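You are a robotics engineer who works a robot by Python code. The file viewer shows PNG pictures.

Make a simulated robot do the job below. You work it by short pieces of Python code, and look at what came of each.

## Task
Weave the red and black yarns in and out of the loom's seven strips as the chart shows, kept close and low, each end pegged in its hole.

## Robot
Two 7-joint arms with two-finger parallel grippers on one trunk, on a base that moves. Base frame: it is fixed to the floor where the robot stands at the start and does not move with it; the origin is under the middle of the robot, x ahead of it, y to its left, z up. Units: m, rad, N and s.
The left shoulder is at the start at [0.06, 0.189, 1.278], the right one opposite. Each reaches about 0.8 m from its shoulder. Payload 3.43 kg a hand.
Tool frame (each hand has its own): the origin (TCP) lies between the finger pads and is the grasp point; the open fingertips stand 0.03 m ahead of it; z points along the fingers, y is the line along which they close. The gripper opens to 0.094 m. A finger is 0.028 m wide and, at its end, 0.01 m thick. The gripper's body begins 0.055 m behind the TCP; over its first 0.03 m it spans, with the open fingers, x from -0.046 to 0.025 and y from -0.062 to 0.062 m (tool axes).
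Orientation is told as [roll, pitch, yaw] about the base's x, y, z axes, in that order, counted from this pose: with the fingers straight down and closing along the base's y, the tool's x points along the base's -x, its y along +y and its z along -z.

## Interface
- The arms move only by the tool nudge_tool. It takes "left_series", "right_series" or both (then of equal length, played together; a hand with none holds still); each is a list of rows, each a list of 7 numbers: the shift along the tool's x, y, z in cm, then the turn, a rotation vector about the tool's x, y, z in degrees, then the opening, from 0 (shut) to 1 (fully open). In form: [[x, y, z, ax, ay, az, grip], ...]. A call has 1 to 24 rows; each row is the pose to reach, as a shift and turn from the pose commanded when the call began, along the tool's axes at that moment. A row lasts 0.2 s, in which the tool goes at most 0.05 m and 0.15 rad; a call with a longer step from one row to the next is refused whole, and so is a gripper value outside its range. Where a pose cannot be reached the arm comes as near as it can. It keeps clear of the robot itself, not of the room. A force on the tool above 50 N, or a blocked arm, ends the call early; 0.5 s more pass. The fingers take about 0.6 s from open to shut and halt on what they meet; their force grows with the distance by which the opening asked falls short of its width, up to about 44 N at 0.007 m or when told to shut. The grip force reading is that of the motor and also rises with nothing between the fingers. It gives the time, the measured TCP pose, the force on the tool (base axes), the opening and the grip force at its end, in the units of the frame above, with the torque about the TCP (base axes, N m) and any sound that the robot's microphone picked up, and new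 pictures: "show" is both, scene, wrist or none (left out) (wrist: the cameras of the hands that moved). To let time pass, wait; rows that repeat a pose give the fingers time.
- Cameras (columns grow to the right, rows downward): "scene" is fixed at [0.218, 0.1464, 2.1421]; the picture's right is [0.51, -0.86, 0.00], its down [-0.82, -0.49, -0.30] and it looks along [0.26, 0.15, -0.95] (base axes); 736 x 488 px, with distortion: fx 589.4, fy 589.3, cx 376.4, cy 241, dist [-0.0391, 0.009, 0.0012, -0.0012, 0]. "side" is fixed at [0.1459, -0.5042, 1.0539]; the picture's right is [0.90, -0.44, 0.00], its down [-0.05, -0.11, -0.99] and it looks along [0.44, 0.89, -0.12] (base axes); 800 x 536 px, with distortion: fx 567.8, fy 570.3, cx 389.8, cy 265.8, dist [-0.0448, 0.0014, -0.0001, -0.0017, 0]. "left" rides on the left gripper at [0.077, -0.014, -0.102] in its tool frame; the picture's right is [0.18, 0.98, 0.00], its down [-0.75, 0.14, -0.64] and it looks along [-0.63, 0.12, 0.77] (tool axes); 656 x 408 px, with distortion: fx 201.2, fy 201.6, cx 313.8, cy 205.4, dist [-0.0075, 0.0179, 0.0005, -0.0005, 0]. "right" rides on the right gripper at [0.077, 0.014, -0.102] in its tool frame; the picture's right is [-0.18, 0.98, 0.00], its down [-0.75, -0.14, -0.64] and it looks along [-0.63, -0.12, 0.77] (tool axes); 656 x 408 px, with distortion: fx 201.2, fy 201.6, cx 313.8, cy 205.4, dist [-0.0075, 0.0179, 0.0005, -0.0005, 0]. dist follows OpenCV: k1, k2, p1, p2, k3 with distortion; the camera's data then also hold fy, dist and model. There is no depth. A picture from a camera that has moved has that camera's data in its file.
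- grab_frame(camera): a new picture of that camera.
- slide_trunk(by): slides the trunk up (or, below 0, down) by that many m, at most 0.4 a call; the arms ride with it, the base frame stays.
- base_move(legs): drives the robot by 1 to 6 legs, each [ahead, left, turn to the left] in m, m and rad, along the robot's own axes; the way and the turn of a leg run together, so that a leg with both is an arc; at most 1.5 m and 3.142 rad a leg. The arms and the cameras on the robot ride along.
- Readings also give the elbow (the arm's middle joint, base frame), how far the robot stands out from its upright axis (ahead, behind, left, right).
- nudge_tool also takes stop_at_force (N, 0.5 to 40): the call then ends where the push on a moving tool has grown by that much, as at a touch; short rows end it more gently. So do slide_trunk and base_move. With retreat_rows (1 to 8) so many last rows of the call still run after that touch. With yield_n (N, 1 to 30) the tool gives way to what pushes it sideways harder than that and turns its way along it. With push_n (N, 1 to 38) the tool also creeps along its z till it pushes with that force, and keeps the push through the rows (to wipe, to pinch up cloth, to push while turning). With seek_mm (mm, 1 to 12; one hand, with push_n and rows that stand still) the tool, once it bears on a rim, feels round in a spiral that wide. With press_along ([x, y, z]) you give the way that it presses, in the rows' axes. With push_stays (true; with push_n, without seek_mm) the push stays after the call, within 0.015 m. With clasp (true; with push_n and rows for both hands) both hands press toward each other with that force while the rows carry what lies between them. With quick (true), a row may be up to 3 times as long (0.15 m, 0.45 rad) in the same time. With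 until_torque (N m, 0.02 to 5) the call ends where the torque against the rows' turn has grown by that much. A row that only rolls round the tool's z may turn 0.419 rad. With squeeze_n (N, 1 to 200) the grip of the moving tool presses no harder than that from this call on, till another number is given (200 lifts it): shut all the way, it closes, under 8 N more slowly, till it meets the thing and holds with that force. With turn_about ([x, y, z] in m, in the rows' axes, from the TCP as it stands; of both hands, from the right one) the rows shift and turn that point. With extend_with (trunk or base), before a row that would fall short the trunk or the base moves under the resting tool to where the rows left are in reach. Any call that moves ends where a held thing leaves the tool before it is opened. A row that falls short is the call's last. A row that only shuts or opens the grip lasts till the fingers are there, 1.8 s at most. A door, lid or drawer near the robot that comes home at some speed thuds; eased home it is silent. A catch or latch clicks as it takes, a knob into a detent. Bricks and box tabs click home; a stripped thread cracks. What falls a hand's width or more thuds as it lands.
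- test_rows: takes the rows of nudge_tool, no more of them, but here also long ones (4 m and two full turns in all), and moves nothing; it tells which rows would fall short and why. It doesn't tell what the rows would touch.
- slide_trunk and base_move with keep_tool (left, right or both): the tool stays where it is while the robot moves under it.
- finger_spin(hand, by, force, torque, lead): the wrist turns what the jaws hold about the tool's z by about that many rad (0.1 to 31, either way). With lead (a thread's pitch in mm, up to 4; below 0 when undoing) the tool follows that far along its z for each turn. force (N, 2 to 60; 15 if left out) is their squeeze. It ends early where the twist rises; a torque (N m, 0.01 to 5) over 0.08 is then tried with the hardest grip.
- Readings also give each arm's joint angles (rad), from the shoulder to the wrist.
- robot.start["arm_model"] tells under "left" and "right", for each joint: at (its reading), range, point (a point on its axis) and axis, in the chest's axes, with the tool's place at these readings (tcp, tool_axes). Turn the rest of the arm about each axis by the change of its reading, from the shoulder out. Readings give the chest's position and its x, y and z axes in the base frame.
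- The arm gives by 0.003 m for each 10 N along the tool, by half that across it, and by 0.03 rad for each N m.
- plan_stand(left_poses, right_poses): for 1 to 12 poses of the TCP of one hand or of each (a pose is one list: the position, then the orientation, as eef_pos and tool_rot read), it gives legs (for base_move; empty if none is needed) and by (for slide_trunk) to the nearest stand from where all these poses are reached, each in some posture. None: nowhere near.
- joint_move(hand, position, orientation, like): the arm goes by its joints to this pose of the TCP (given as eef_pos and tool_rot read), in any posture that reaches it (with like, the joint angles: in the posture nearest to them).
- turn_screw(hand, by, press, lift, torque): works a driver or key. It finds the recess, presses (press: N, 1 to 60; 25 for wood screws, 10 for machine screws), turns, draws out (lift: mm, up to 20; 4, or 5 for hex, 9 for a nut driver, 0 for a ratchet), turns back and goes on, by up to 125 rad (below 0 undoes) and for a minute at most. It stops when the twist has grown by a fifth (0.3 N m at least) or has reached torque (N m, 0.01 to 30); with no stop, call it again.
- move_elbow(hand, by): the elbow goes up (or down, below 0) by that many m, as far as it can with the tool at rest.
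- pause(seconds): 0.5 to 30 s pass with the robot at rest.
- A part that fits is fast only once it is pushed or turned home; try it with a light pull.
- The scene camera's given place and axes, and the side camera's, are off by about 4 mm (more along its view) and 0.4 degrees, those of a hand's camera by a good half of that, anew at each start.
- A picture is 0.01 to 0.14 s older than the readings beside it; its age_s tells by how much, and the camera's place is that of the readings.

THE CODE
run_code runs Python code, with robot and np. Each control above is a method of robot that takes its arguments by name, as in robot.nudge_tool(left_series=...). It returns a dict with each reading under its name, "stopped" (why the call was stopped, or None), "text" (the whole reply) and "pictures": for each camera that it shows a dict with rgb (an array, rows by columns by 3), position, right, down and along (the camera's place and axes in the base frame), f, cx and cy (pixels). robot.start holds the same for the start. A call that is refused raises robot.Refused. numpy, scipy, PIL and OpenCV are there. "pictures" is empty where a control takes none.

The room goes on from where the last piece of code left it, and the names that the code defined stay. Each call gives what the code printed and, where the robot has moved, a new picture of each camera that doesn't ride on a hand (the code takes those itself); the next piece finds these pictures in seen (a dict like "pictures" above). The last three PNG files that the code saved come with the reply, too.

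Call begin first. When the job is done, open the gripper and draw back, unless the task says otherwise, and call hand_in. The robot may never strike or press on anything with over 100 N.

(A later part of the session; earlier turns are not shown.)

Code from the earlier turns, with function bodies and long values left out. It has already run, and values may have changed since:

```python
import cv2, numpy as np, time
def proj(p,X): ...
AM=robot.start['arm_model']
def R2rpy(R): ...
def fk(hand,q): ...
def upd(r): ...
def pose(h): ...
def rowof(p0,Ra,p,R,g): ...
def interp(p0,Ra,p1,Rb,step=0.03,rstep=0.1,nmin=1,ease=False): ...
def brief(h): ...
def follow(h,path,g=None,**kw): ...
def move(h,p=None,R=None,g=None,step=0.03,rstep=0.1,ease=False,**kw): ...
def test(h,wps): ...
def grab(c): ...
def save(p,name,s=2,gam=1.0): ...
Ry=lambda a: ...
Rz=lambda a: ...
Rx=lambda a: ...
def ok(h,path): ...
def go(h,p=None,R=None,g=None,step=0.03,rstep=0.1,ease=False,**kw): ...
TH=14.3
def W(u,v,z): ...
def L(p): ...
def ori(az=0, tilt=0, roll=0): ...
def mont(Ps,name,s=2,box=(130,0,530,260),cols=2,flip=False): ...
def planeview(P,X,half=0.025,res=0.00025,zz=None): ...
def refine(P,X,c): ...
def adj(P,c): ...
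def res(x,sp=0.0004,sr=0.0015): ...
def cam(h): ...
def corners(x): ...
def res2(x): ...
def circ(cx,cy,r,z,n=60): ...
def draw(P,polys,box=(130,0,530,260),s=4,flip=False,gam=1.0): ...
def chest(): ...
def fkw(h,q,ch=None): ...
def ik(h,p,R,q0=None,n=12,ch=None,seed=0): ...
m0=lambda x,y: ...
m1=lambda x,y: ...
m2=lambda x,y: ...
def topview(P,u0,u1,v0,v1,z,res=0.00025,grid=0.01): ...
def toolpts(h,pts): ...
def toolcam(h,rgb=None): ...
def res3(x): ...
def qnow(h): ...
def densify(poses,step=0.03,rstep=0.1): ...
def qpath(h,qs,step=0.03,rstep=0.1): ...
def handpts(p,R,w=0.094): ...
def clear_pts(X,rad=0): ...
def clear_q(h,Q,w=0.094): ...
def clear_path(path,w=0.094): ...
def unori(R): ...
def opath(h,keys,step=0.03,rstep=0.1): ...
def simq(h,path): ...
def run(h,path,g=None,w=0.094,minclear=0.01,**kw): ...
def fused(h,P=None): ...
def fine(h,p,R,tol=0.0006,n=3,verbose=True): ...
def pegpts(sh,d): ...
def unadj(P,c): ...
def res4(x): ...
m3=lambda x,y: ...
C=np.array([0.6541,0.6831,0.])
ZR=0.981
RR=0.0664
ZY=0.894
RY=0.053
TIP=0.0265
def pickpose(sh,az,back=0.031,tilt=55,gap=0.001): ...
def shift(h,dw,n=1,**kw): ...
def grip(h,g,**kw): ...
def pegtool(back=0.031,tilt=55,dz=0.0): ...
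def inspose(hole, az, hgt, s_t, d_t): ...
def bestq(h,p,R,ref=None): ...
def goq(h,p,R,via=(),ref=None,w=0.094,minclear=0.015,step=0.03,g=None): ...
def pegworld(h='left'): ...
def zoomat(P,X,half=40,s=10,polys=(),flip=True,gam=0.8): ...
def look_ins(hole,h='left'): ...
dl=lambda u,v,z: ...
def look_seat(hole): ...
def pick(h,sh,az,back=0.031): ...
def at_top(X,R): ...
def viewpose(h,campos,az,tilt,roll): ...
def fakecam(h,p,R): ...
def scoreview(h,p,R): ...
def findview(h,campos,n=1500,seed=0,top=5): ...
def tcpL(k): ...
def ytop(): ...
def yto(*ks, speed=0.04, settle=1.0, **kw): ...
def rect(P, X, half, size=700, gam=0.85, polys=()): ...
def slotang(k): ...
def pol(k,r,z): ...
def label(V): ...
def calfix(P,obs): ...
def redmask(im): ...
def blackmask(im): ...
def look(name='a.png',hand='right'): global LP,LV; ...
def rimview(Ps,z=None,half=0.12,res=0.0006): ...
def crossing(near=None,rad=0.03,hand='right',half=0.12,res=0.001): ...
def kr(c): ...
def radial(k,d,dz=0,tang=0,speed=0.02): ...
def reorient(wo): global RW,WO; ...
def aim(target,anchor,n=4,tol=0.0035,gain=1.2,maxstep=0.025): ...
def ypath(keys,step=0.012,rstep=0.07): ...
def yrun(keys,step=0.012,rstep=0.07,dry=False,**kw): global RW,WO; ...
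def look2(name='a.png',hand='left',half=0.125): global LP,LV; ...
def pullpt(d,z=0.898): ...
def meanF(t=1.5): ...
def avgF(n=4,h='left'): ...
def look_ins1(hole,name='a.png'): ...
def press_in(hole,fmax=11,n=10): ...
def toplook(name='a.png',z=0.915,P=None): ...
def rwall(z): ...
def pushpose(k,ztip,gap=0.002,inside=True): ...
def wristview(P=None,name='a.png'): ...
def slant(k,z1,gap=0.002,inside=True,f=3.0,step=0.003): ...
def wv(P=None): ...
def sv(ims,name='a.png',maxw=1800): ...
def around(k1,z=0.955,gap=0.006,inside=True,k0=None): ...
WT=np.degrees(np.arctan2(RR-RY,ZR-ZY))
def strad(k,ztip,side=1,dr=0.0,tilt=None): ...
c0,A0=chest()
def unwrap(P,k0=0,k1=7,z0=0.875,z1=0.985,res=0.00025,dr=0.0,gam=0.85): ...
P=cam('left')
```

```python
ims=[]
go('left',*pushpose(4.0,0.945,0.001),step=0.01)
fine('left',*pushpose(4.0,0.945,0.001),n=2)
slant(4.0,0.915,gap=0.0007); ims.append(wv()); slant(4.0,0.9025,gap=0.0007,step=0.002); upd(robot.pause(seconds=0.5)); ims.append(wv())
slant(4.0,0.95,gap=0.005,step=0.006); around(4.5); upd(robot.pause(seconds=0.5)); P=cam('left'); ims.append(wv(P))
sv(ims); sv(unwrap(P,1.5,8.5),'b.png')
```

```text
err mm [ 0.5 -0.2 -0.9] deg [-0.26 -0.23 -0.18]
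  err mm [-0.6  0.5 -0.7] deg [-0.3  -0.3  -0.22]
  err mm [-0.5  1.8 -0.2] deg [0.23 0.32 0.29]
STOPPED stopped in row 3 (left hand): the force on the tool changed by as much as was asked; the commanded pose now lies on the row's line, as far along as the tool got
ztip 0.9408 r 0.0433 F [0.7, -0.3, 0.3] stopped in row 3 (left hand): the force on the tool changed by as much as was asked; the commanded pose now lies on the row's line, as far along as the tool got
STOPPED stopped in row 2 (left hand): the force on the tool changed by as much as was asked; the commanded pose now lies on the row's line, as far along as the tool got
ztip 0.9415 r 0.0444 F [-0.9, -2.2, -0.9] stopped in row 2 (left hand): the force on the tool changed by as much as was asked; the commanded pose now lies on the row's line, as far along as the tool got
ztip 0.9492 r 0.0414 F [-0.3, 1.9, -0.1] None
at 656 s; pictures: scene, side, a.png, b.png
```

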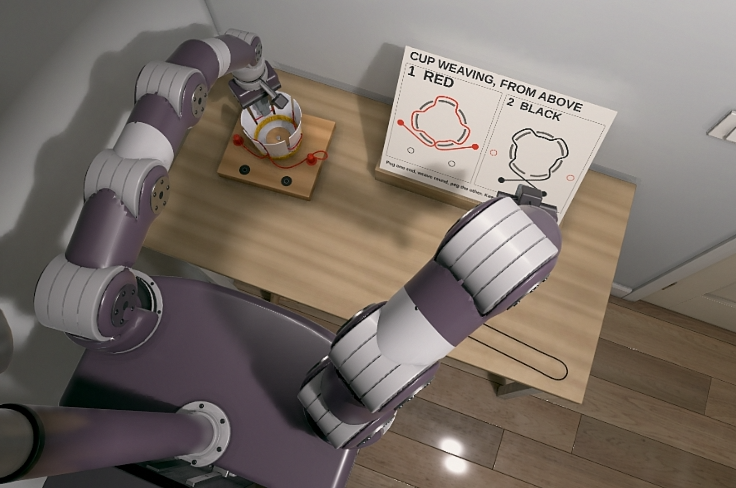

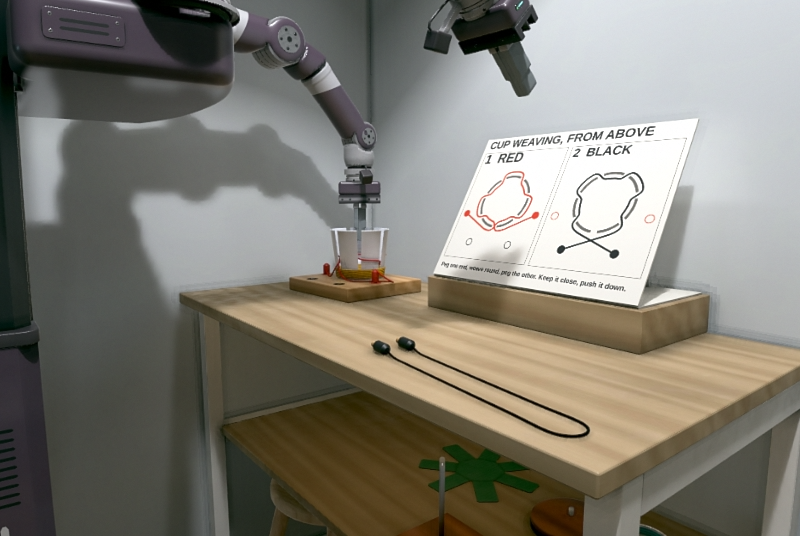

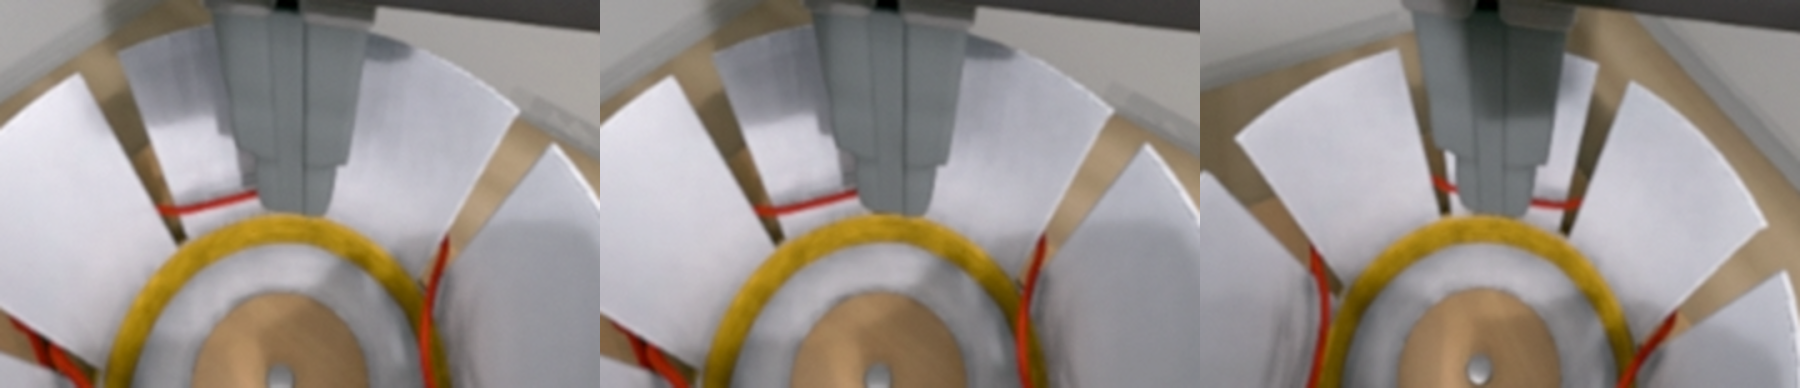

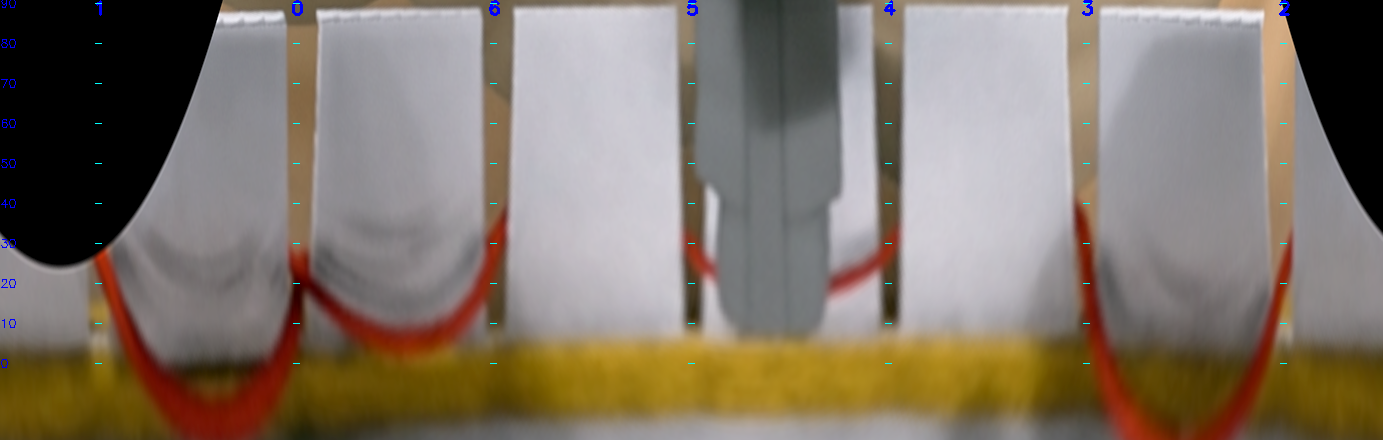

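```python
ims=[]
for k in (4.12,4.88):
    around(k,z=0.948,gap=0.004)
    slant(k,0.912,gap=0.002,f=3.5); slant(k,0.9025,gap=0.002,step=0.002,f=3.5); upd(robot.pause(seconds=0.5)); ims.append(wv())
    slant(k,0.948,gap=0.005,step=0.006)
around(5.5); upd(robot.pause(seconds=0.5)); P=cam('left'); ims.append(wv(P))
sv(ims); sv(unwrap(P,2.0,9.0),'b.png')
```

```text
ztip 0.9118 r 0.0388 F [0.4, -0.2, 0.4] None
ztip 0.9032 r 0.0354 F [0.0, -0.1, 0.7] None
ztip 0.946 r 0.0397 F [-0.8, 0.6, -0.7] None
ztip 0.9104 r 0.0376 F [0.1, 0.5, 0.4] None
ztip 0.9042 r 0.0364 F [-0.4, 0.3, -0.2] None
ztip 0.9481 r 0.0397 F [0.0, 0.7, 0.4] None
at 674 s; pictures: scene, side, a.png, b.png
```

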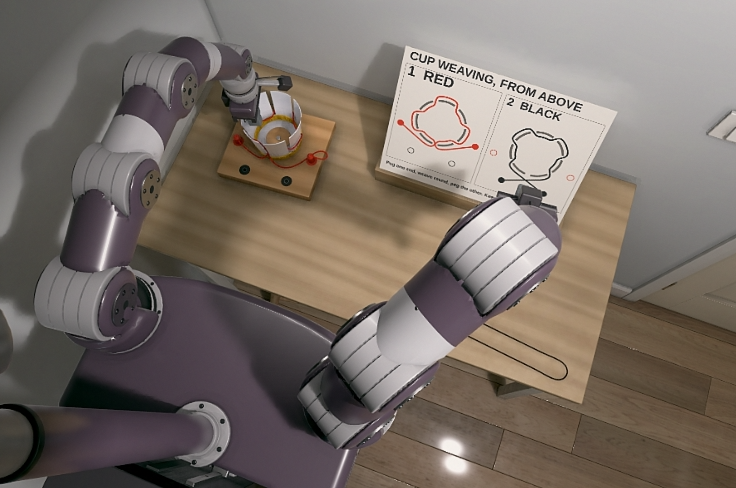

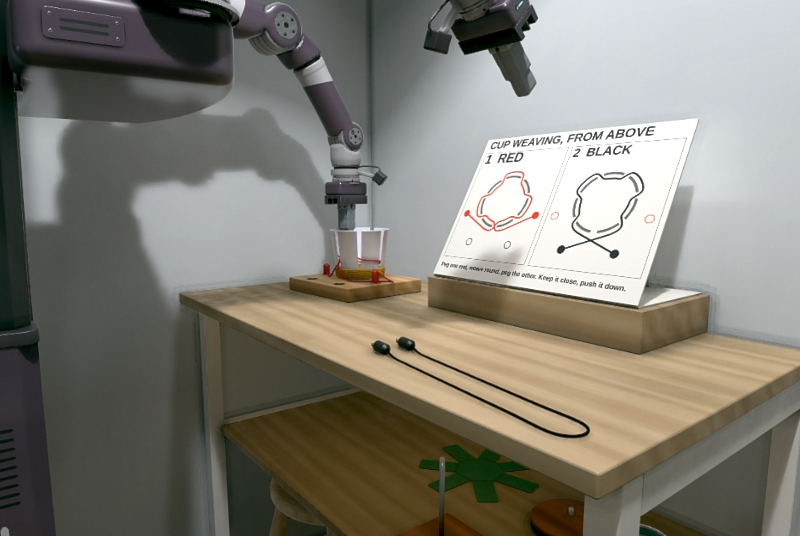

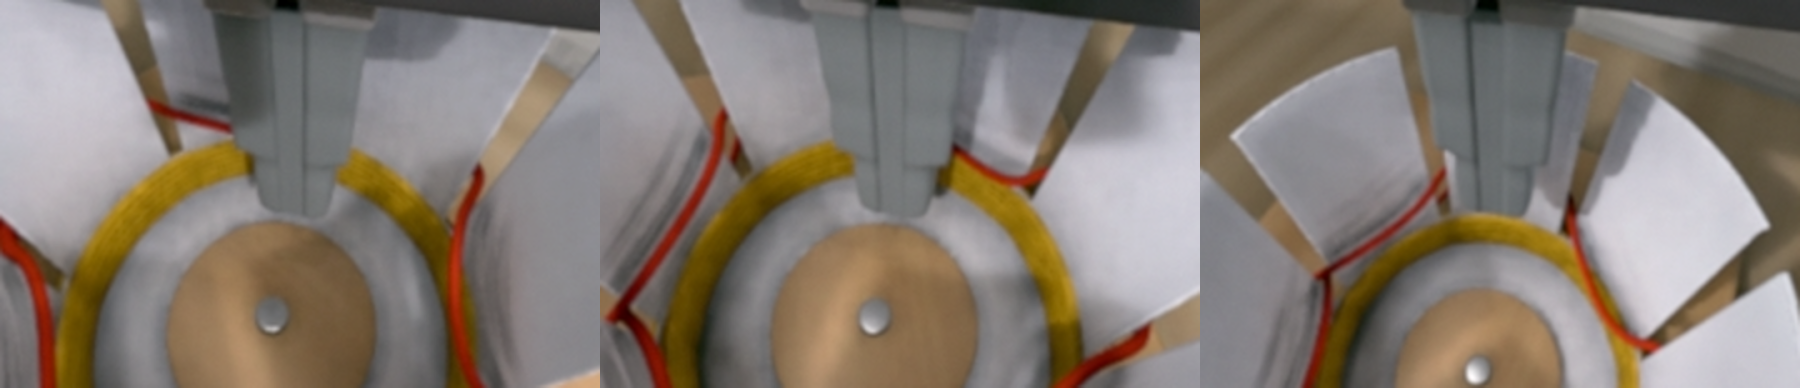

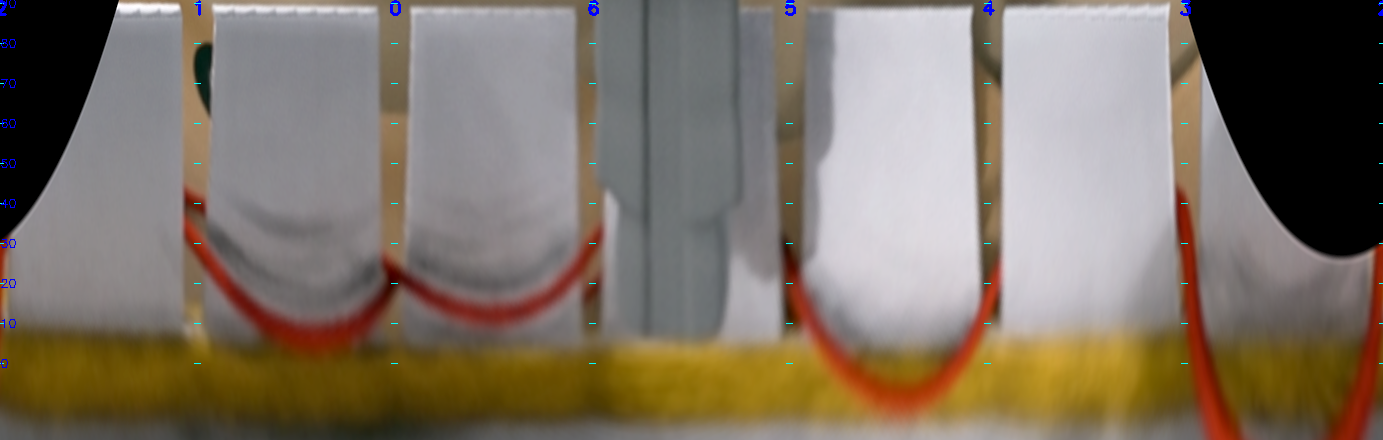

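```python
Ps=cam('side'); p,R=pose('right')
a=zoomat(Ps,p,50,8,flip=False,gam=0.7)[0]
b=rect(Ps,W(0,0,0.93),0.11,800)['rgb']
sv([a,b])
```

```text
at 674 s; pictures: a.png
```

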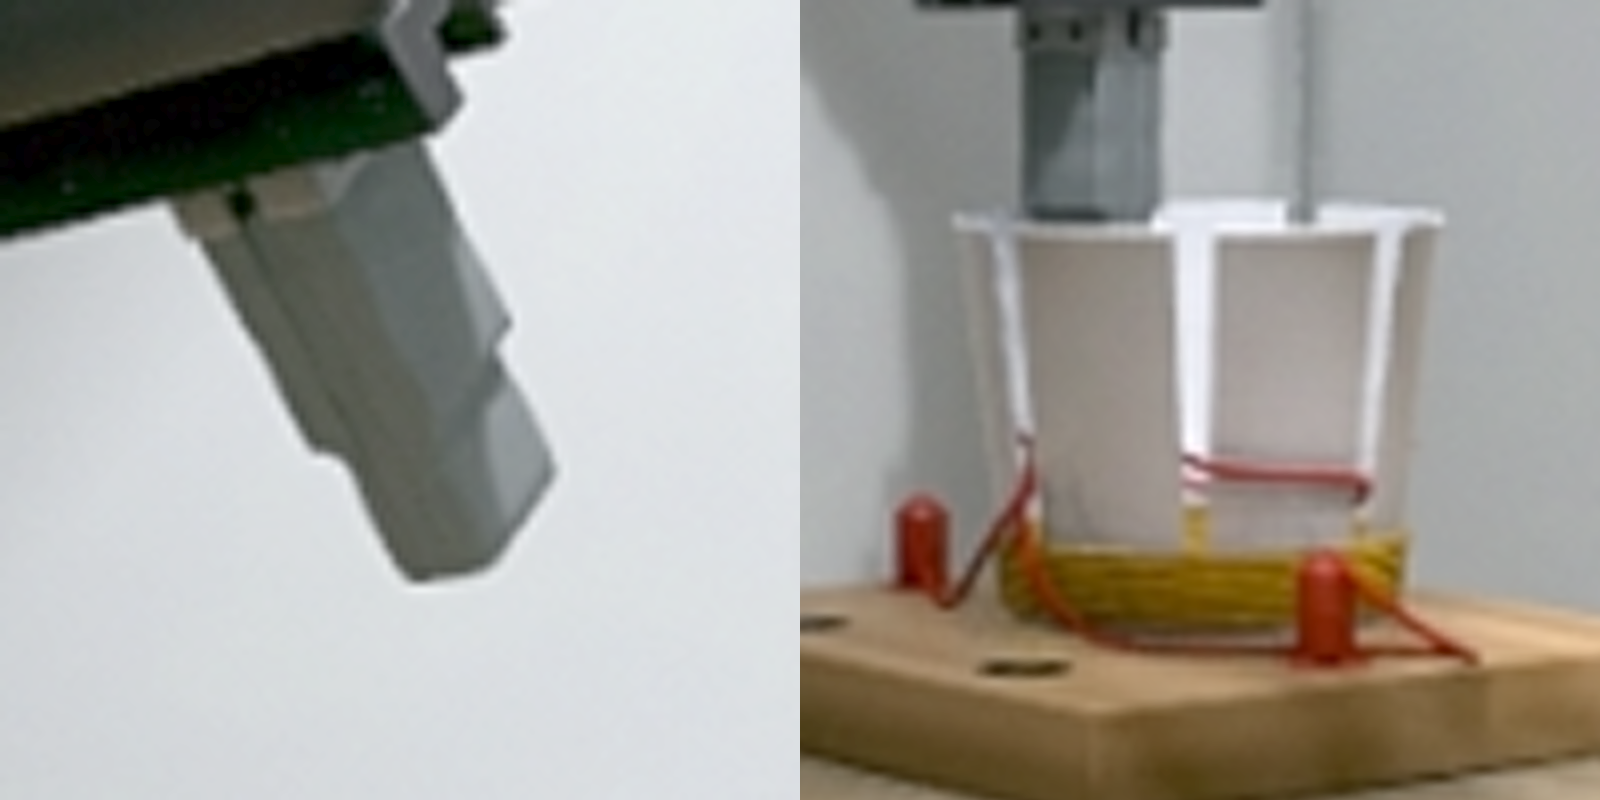

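```python
def cornerpose(k,sgn,ztip,gap=0.0,phi=18,flip=False,tc=0.0):
    a=slotang(k); er=np.array([np.cos(a),np.sin(a),0]); et=np.array([-np.sin(a),np.cos(a),0])*sgn; f=np.radians(phi)
    d1=et*np.cos(f)-er*np.sin(f); d2=-et*np.sin(f)-er*np.cos(f)
    c=er*(rwall(ztip)+0.0003-gap)+et*tc+0.010*d1+0.014*d2+[0,0,ztip+TIP]
    return W(*c),ori(np.degrees(a)+sgn*phi+(180 if flip else 0),0,0)
def corner_gap(k,sgn,phi=18):
    p=pose('left')[0]; z=p[2]-TIP; q,_=cornerpose(k,sgn,z,0,phi); a=slotang(k)+sgn*np.radians(phi)+np.radians(TH)
    return round(z,4),round(float((q-p)[:2]@[np.cos(a),np.sin(a)])*1000,1)
SL=(RR-RY)/(ZR-ZY)
def comb(k,sgn,z0=0.945,z1=0.9025,flip=False,phi=18,back=0.0006,fst=3.5,ims=None):
    go('left',*cornerpose(k,sgn,z0,0.003,phi,flip),step=0.01); upd(robot.pause(seconds=0.5))
    a=slotang(k)+np.radians(TH); er=np.array([np.cos(a),np.sin(a),0])
    r=shift('left',er*0.006,n=12,stop_at_force=1.5); print('touch',bool(r['stopped']),corner_gap(k,sgn,phi),r['left_force'])
    if not r['stopped']: return
    shift('left',-er*back)
    for it in range(4):
        dz=z1-(pose('left')[0][2]-TIP)
        if dz>-0.001: break
        r=shift('left',er*dz*(SL+0.008)+[0,0,dz],n=max(2,min(24,int(-dz/0.002))),stop_at_force=fst); print('  down',bool(r['stopped']),corner_gap(k,sgn,phi),r['left_force'])
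        if not r['stopped']: break
        shift('left',-er*0.0006)
    upd(robot.pause(seconds=0.5))
    if ims is not None: ims.append(wv())
    shift('left',-er*0.002+[0,0,0.003]); dz=z0+0.003-(pose('left')[0][2]-TIP); shift('left',[0,0,dz],n=6)
ims=[]
around(4.8,z=0.95)
comb(5,-1,ims=ims)
around(5.5); upd(robot.pause(seconds=0.5)); P=cam('left'); ims.append(wv(P))
sv(ims); sv(unwrap(P,2.0,9.0),'b.png')
```

```text
touch True (np.float64(0.9446), -0.3) [0.2, -1.0, -0.6]
  down False (np.float64(0.9038), 0.6) [0.1, -0.2, 1.5]
Traceback (most recent call last):
  File "code99", line 28, in <module>
    around(5.5); upd(robot.pause(seconds=0.5)); P=cam('left'); ims.append(wv(P))
    ~~~~~~^^^^^
  File "code92", line 7, in around
    return follow('left',path)
  File "code7", line 28, in follow
    r=upd(robot.nudge_tool(**{h+'_series':rows},**kw))
          ~~~~~~~~~~~~~~~~^^^^^^^^^^^^^^^^^^^^^^^^^^^
Refused: row 1 steps farther than a row can; nothing moved
at 688 s; pictures: scene, side
```

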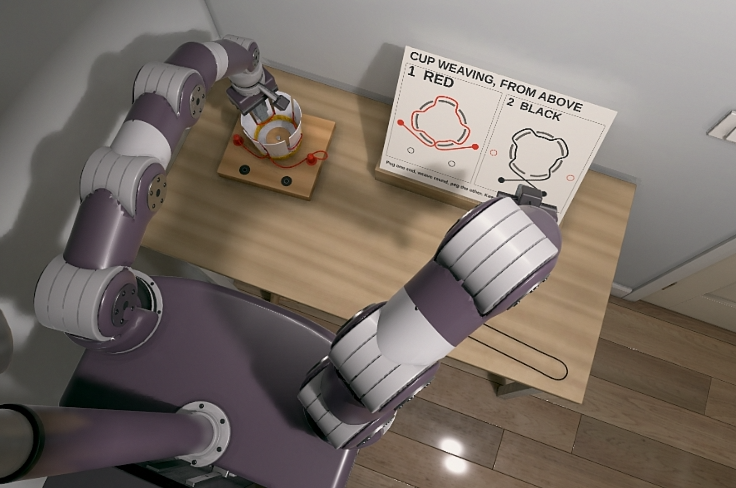

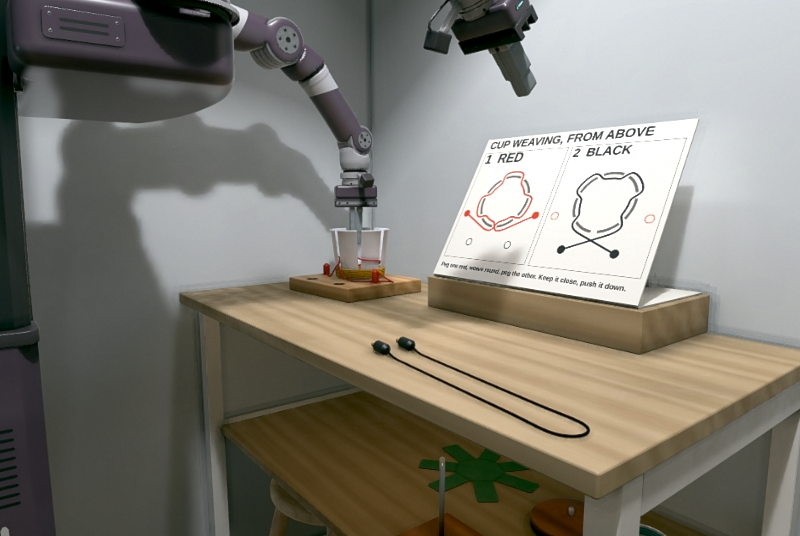

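```python
def around(k1,z=0.955,gap=0.006,inside=True,k0=None):
    p=L(pose('left')[0]); 
    if k0 is None: k0=((np.degrees(np.arctan2(p[1],p[0]))-180)%360)/(360/7)
    n=max(2,int(abs(k1-k0)*0.9/0.1)+1)
    path=interp(*pose('left'),*pushpose(k0,z,gap,inside),0.01,0.1)+[pushpose(k,z,gap,inside) for k in np.linspace(k0,k1,n+1)[1:]]
    if not ok('left',path): raise RuntimeError('unreach')
    return follow('left',path)
around(5.5); upd(robot.pause(seconds=0.5)); P=cam('left'); ims.append(wv(P))
sv(ims); sv(unwrap(P,2.0,9.0),'b.png')
```

```text
at 691 s; pictures: scene, side, a.png, b.png
```

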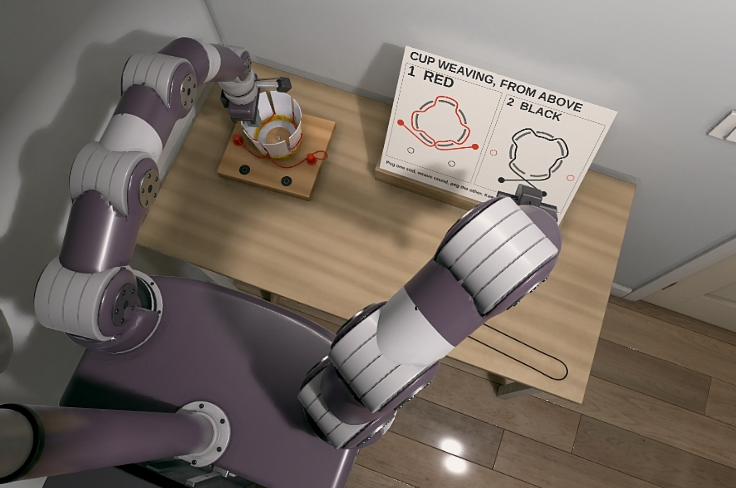

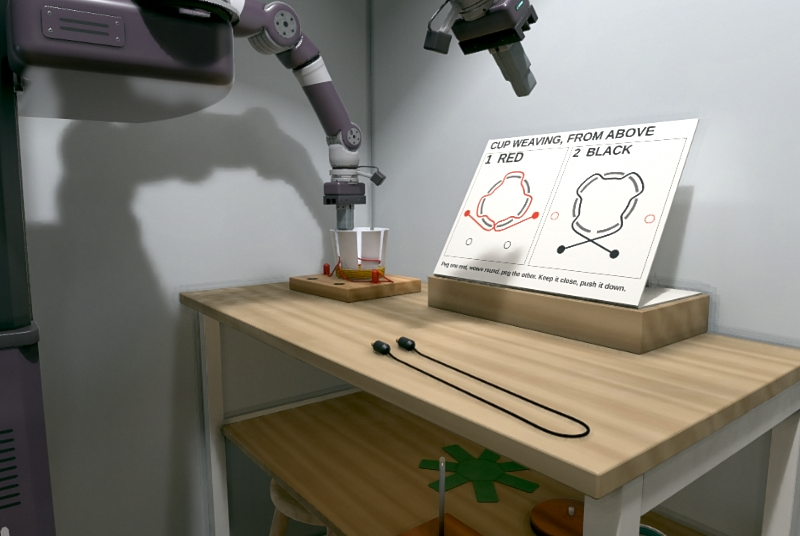

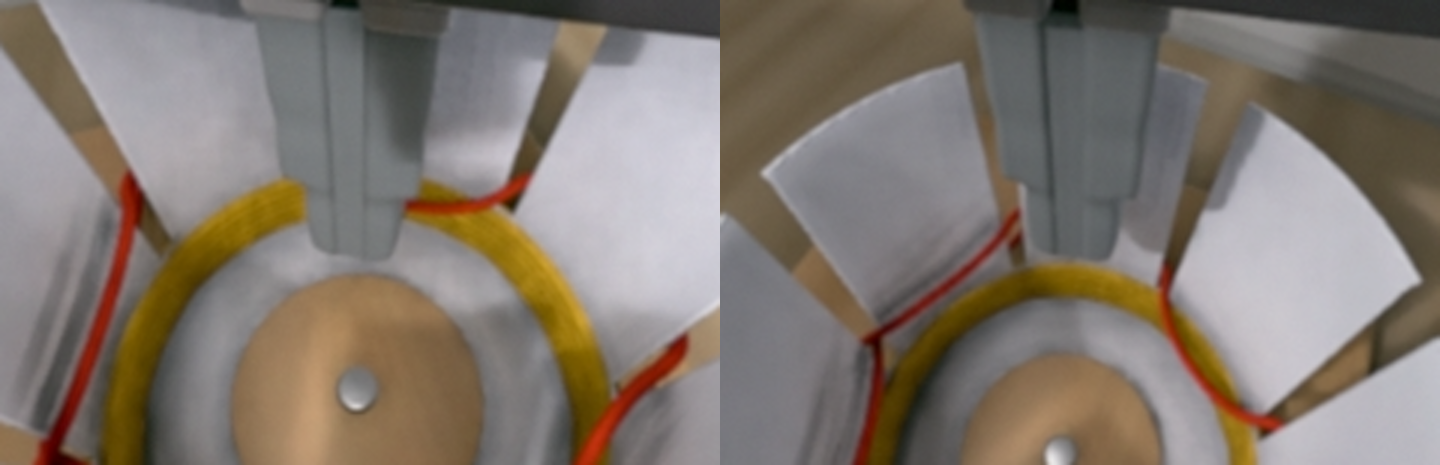

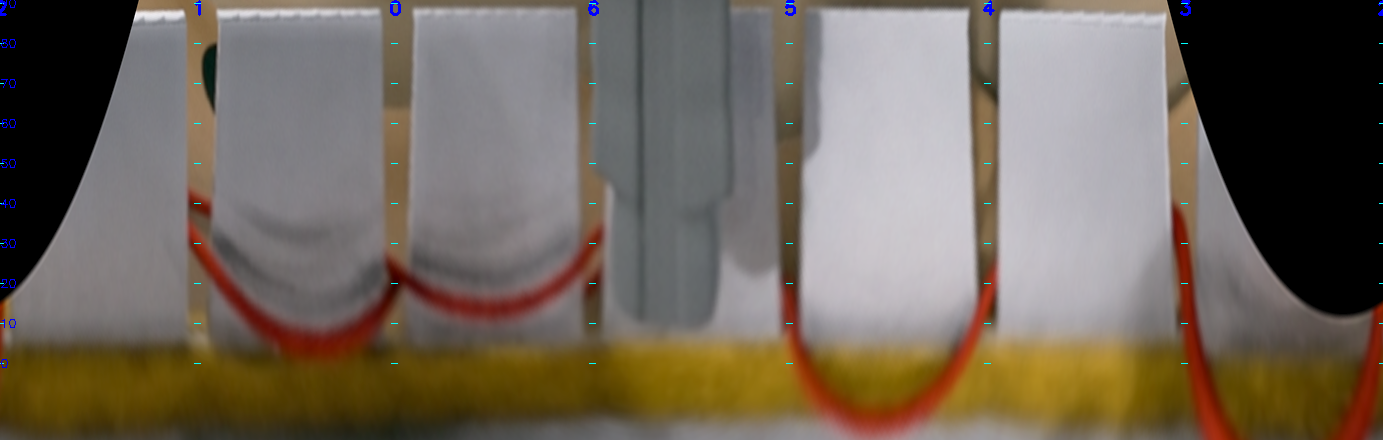

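```python
ims=[]
around(4.2,z=0.95); comb(4,1,z0=0.94,z1=0.9015,ims=ims)
around(2.8,z=0.95); comb(3,-1,z0=0.945,z1=0.9015,ims=ims)
around(2.2,z=0.95); comb(2,1,z0=0.94,z1=0.9015,ims=ims)
around(3.5); upd(robot.pause(seconds=0.5)); P=cam('left')
sv(ims); sv(unwrap(P,0.5,7.5),'b.png')
```

```text
touch True (np.float64(0.9422), 0.0) [-0.6, -0.5, -0.1]
  down False (np.float64(0.9019), 2.0) [-0.2, 0.0, 0.3]
touch True (np.float64(0.9443), 0.2) [-0.4, 0.1, 0.2]
  down False (np.float64(0.9023), -1.1) [0.0, 0.9, 0.0]
touch True (np.float64(0.9394), -0.8) [0.4, -0.2, 0.1]
  down False (np.float64(0.903), -0.5) [-0.1, -1.1, -0.1]
at 737 s; pictures: scene, side, a.png, b.png
```

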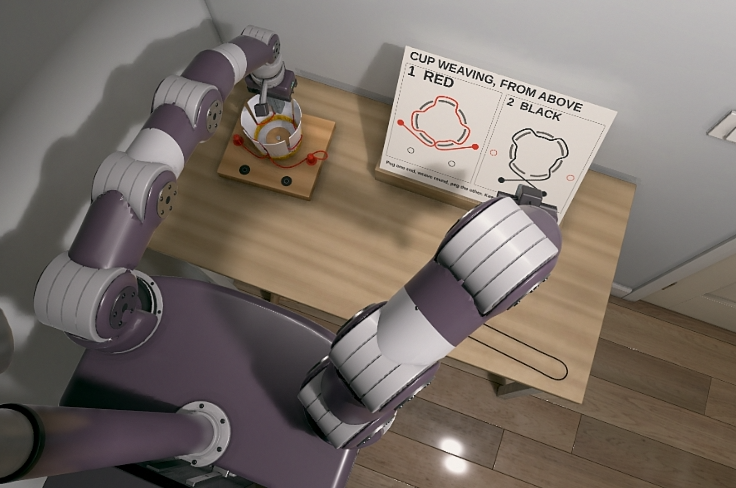

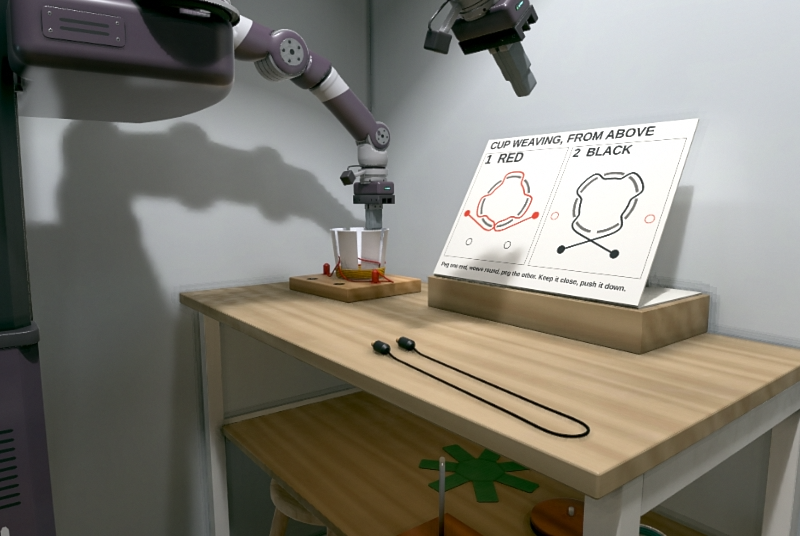

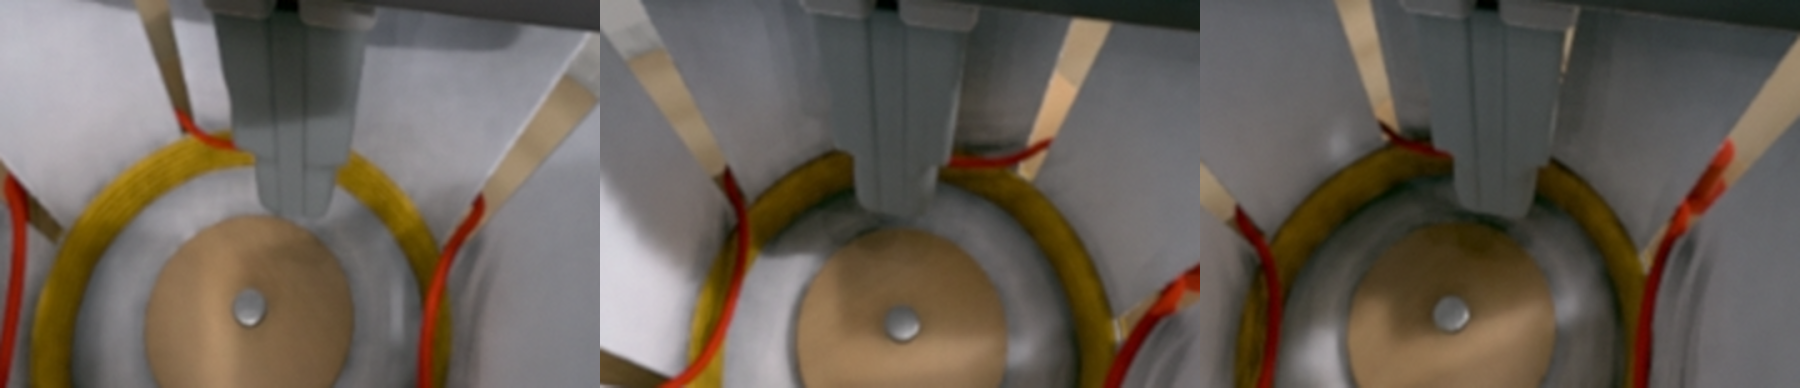

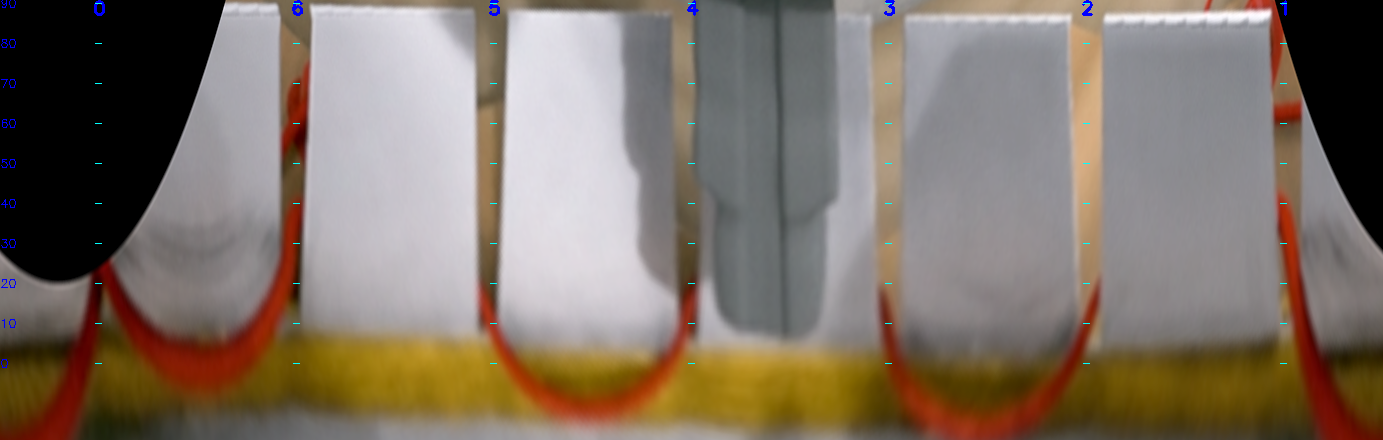

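```python
ims=[]
go('left',W(0,0,0.955+TIP),ori(20,0,0),step=0.01)
comb(1,-1,z0=0.948,z1=0.9015,flip=True,ims=ims)
comb(0,1,z0=0.94,z1=0.9035,flip=True,ims=ims)
comb(0,-1,z0=0.94,z1=0.9035,flip=True,ims=ims)
comb(6,1,z0=0.945,z1=0.9015,flip=True,ims=ims)
go('left',W(-0.01,0,0.99+TIP),ori(0,0,0),step=0.015)
go('left',W(0,0,1.075),ori(0,0,0),step=0.015); upd(robot.pause(seconds=0.5))
P=cam('left'); a=topview(P,-0.125,0.10,-0.125,0.125,0.905,0.00025,grid=0); b=rect(cam('side'),W(0,0,0.93),0.11,800)['rgb']
sv([a,b])
```

```text
touch True (np.float64(0.9483), -0.0) [-0.1, 0.4, -0.3]
  down True (np.float64(0.9466), -1.3) [0.3, 0.4, -0.3]
  down False (np.float64(0.9012), 1.5) [0.8, -1.0, -0.8]
touch False (np.float64(0.9386), -1.5) [0.2, 0.6, 1.1]
touch True (np.float64(0.9407), -2.7) [0.6, 0.5, 1.3]
  down False (np.float64(0.9025), -1.5) [-0.2, 0.3, 0.3]
touch False (np.float64(0.9429), -0.5) [0.0, 0.2, -0.2]
at 778 s; pictures: scene, side, a.png
```

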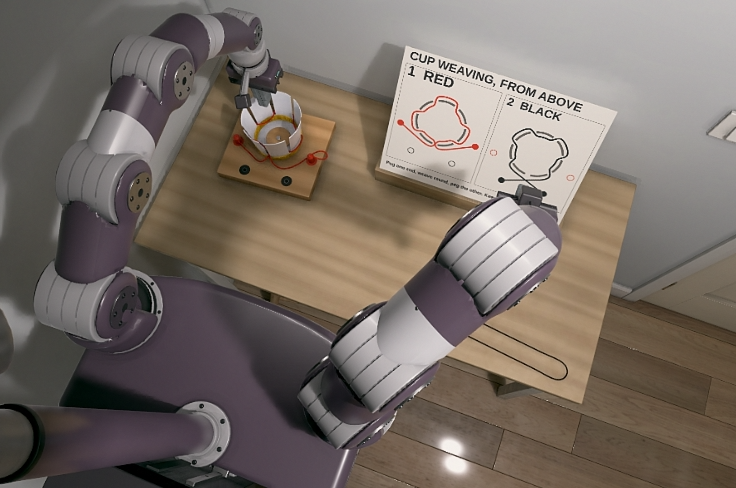

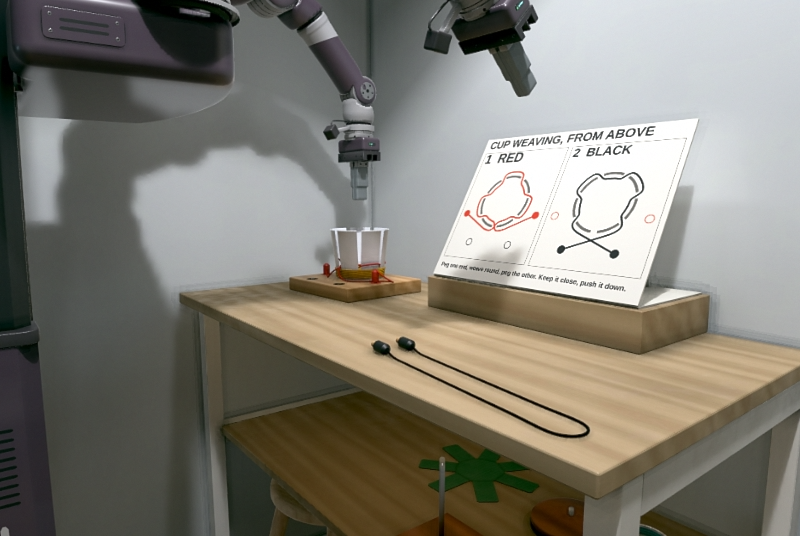

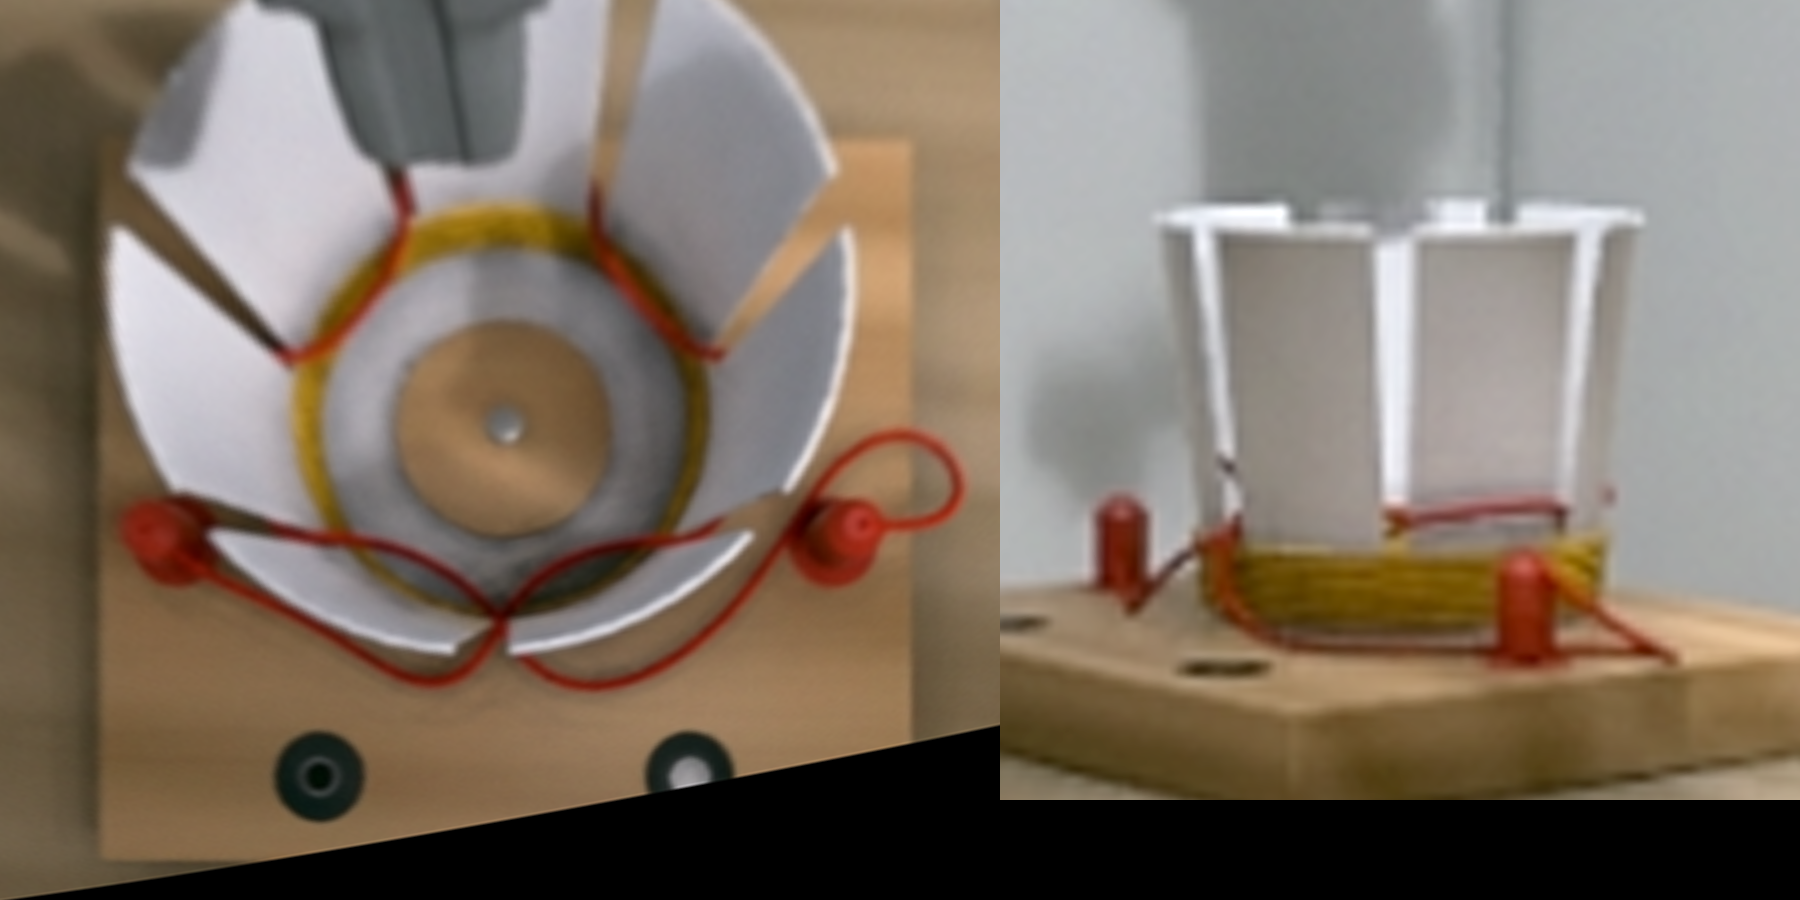

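```python
def comb(k,sgn,z0=0.945,z1=0.9025,flip=False,phi=18,back=0.0006,fst=3.5,ims=None):
    go('left',*cornerpose(k,sgn,z0,0.003,phi,flip),step=0.01); upd(robot.pause(seconds=0.5))
    a=slotang(k)+np.radians(TH); er=np.array([np.cos(a),np.sin(a),0])
    r=shift('left',er*0.009,n=18,stop_at_force=1.5); print('touch',bool(r['stopped']),corner_gap(k,sgn,phi),r['left_force'])
    if not r['stopped']: shift('left',-er*0.009,n=3); return
    shift('left',-er*back)
    for it in range(4):
        dz=z1-(pose('left')[0][2]-TIP)
        if dz>-0.001: break
        r=shift('left',er*dz*(SL+0.008)+[0,0,dz],n=max(2,min(24,int(-dz/0.002))),stop_at_force=fst); print('  down',bool(r['stopped']),corner_gap(k,sgn,phi),r['left_force'])
        if not r['stopped']: break
        shift('left',-er*0.0006)
    upd(robot.pause(seconds=0.5))
    if ims is not None: ims.append(wv())
    shift('left',-er*0.002+[0,0,0.003]); dz=z0+0.003-(pose('left')[0][2]-TIP); shift('left',[0,0,dz],n=6)
def topcheck(name='a.png',z=0.903):
    go('left',W(-0.005,0,0.995+TIP),ori(0,0,0),step=0.015)
    go('left',W(0.0,0,1.075),ori(0,0,0),step=0.015); upd(robot.pause(seconds=0.5))
    P=cam('left'); a=topview(P,-0.125,0.10,-0.125,0.125,z,0.00025,grid=0); b=rect(cam('side'),W(0,0,0.93),0.11,800)['rgb']
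    sv([a,b],name); return P
go('left',W(0,0,0.96+TIP),ori(-20,0,0),step=0.015)
comb(6,1,z0=0.945,z1=0.9015,flip=True)
go('left',W(0,0,0.96+TIP),ori(-10,0,0),step=0.015)
P=topcheck()
```

```text
touch True (np.float64(0.945), -2.1) [1.7, -1.1, 0.5]
  down False (np.float64(0.9016), 0.2) [1.2, 0.9, 0.8]
at 796 s; pictures: scene, side, a.png
```

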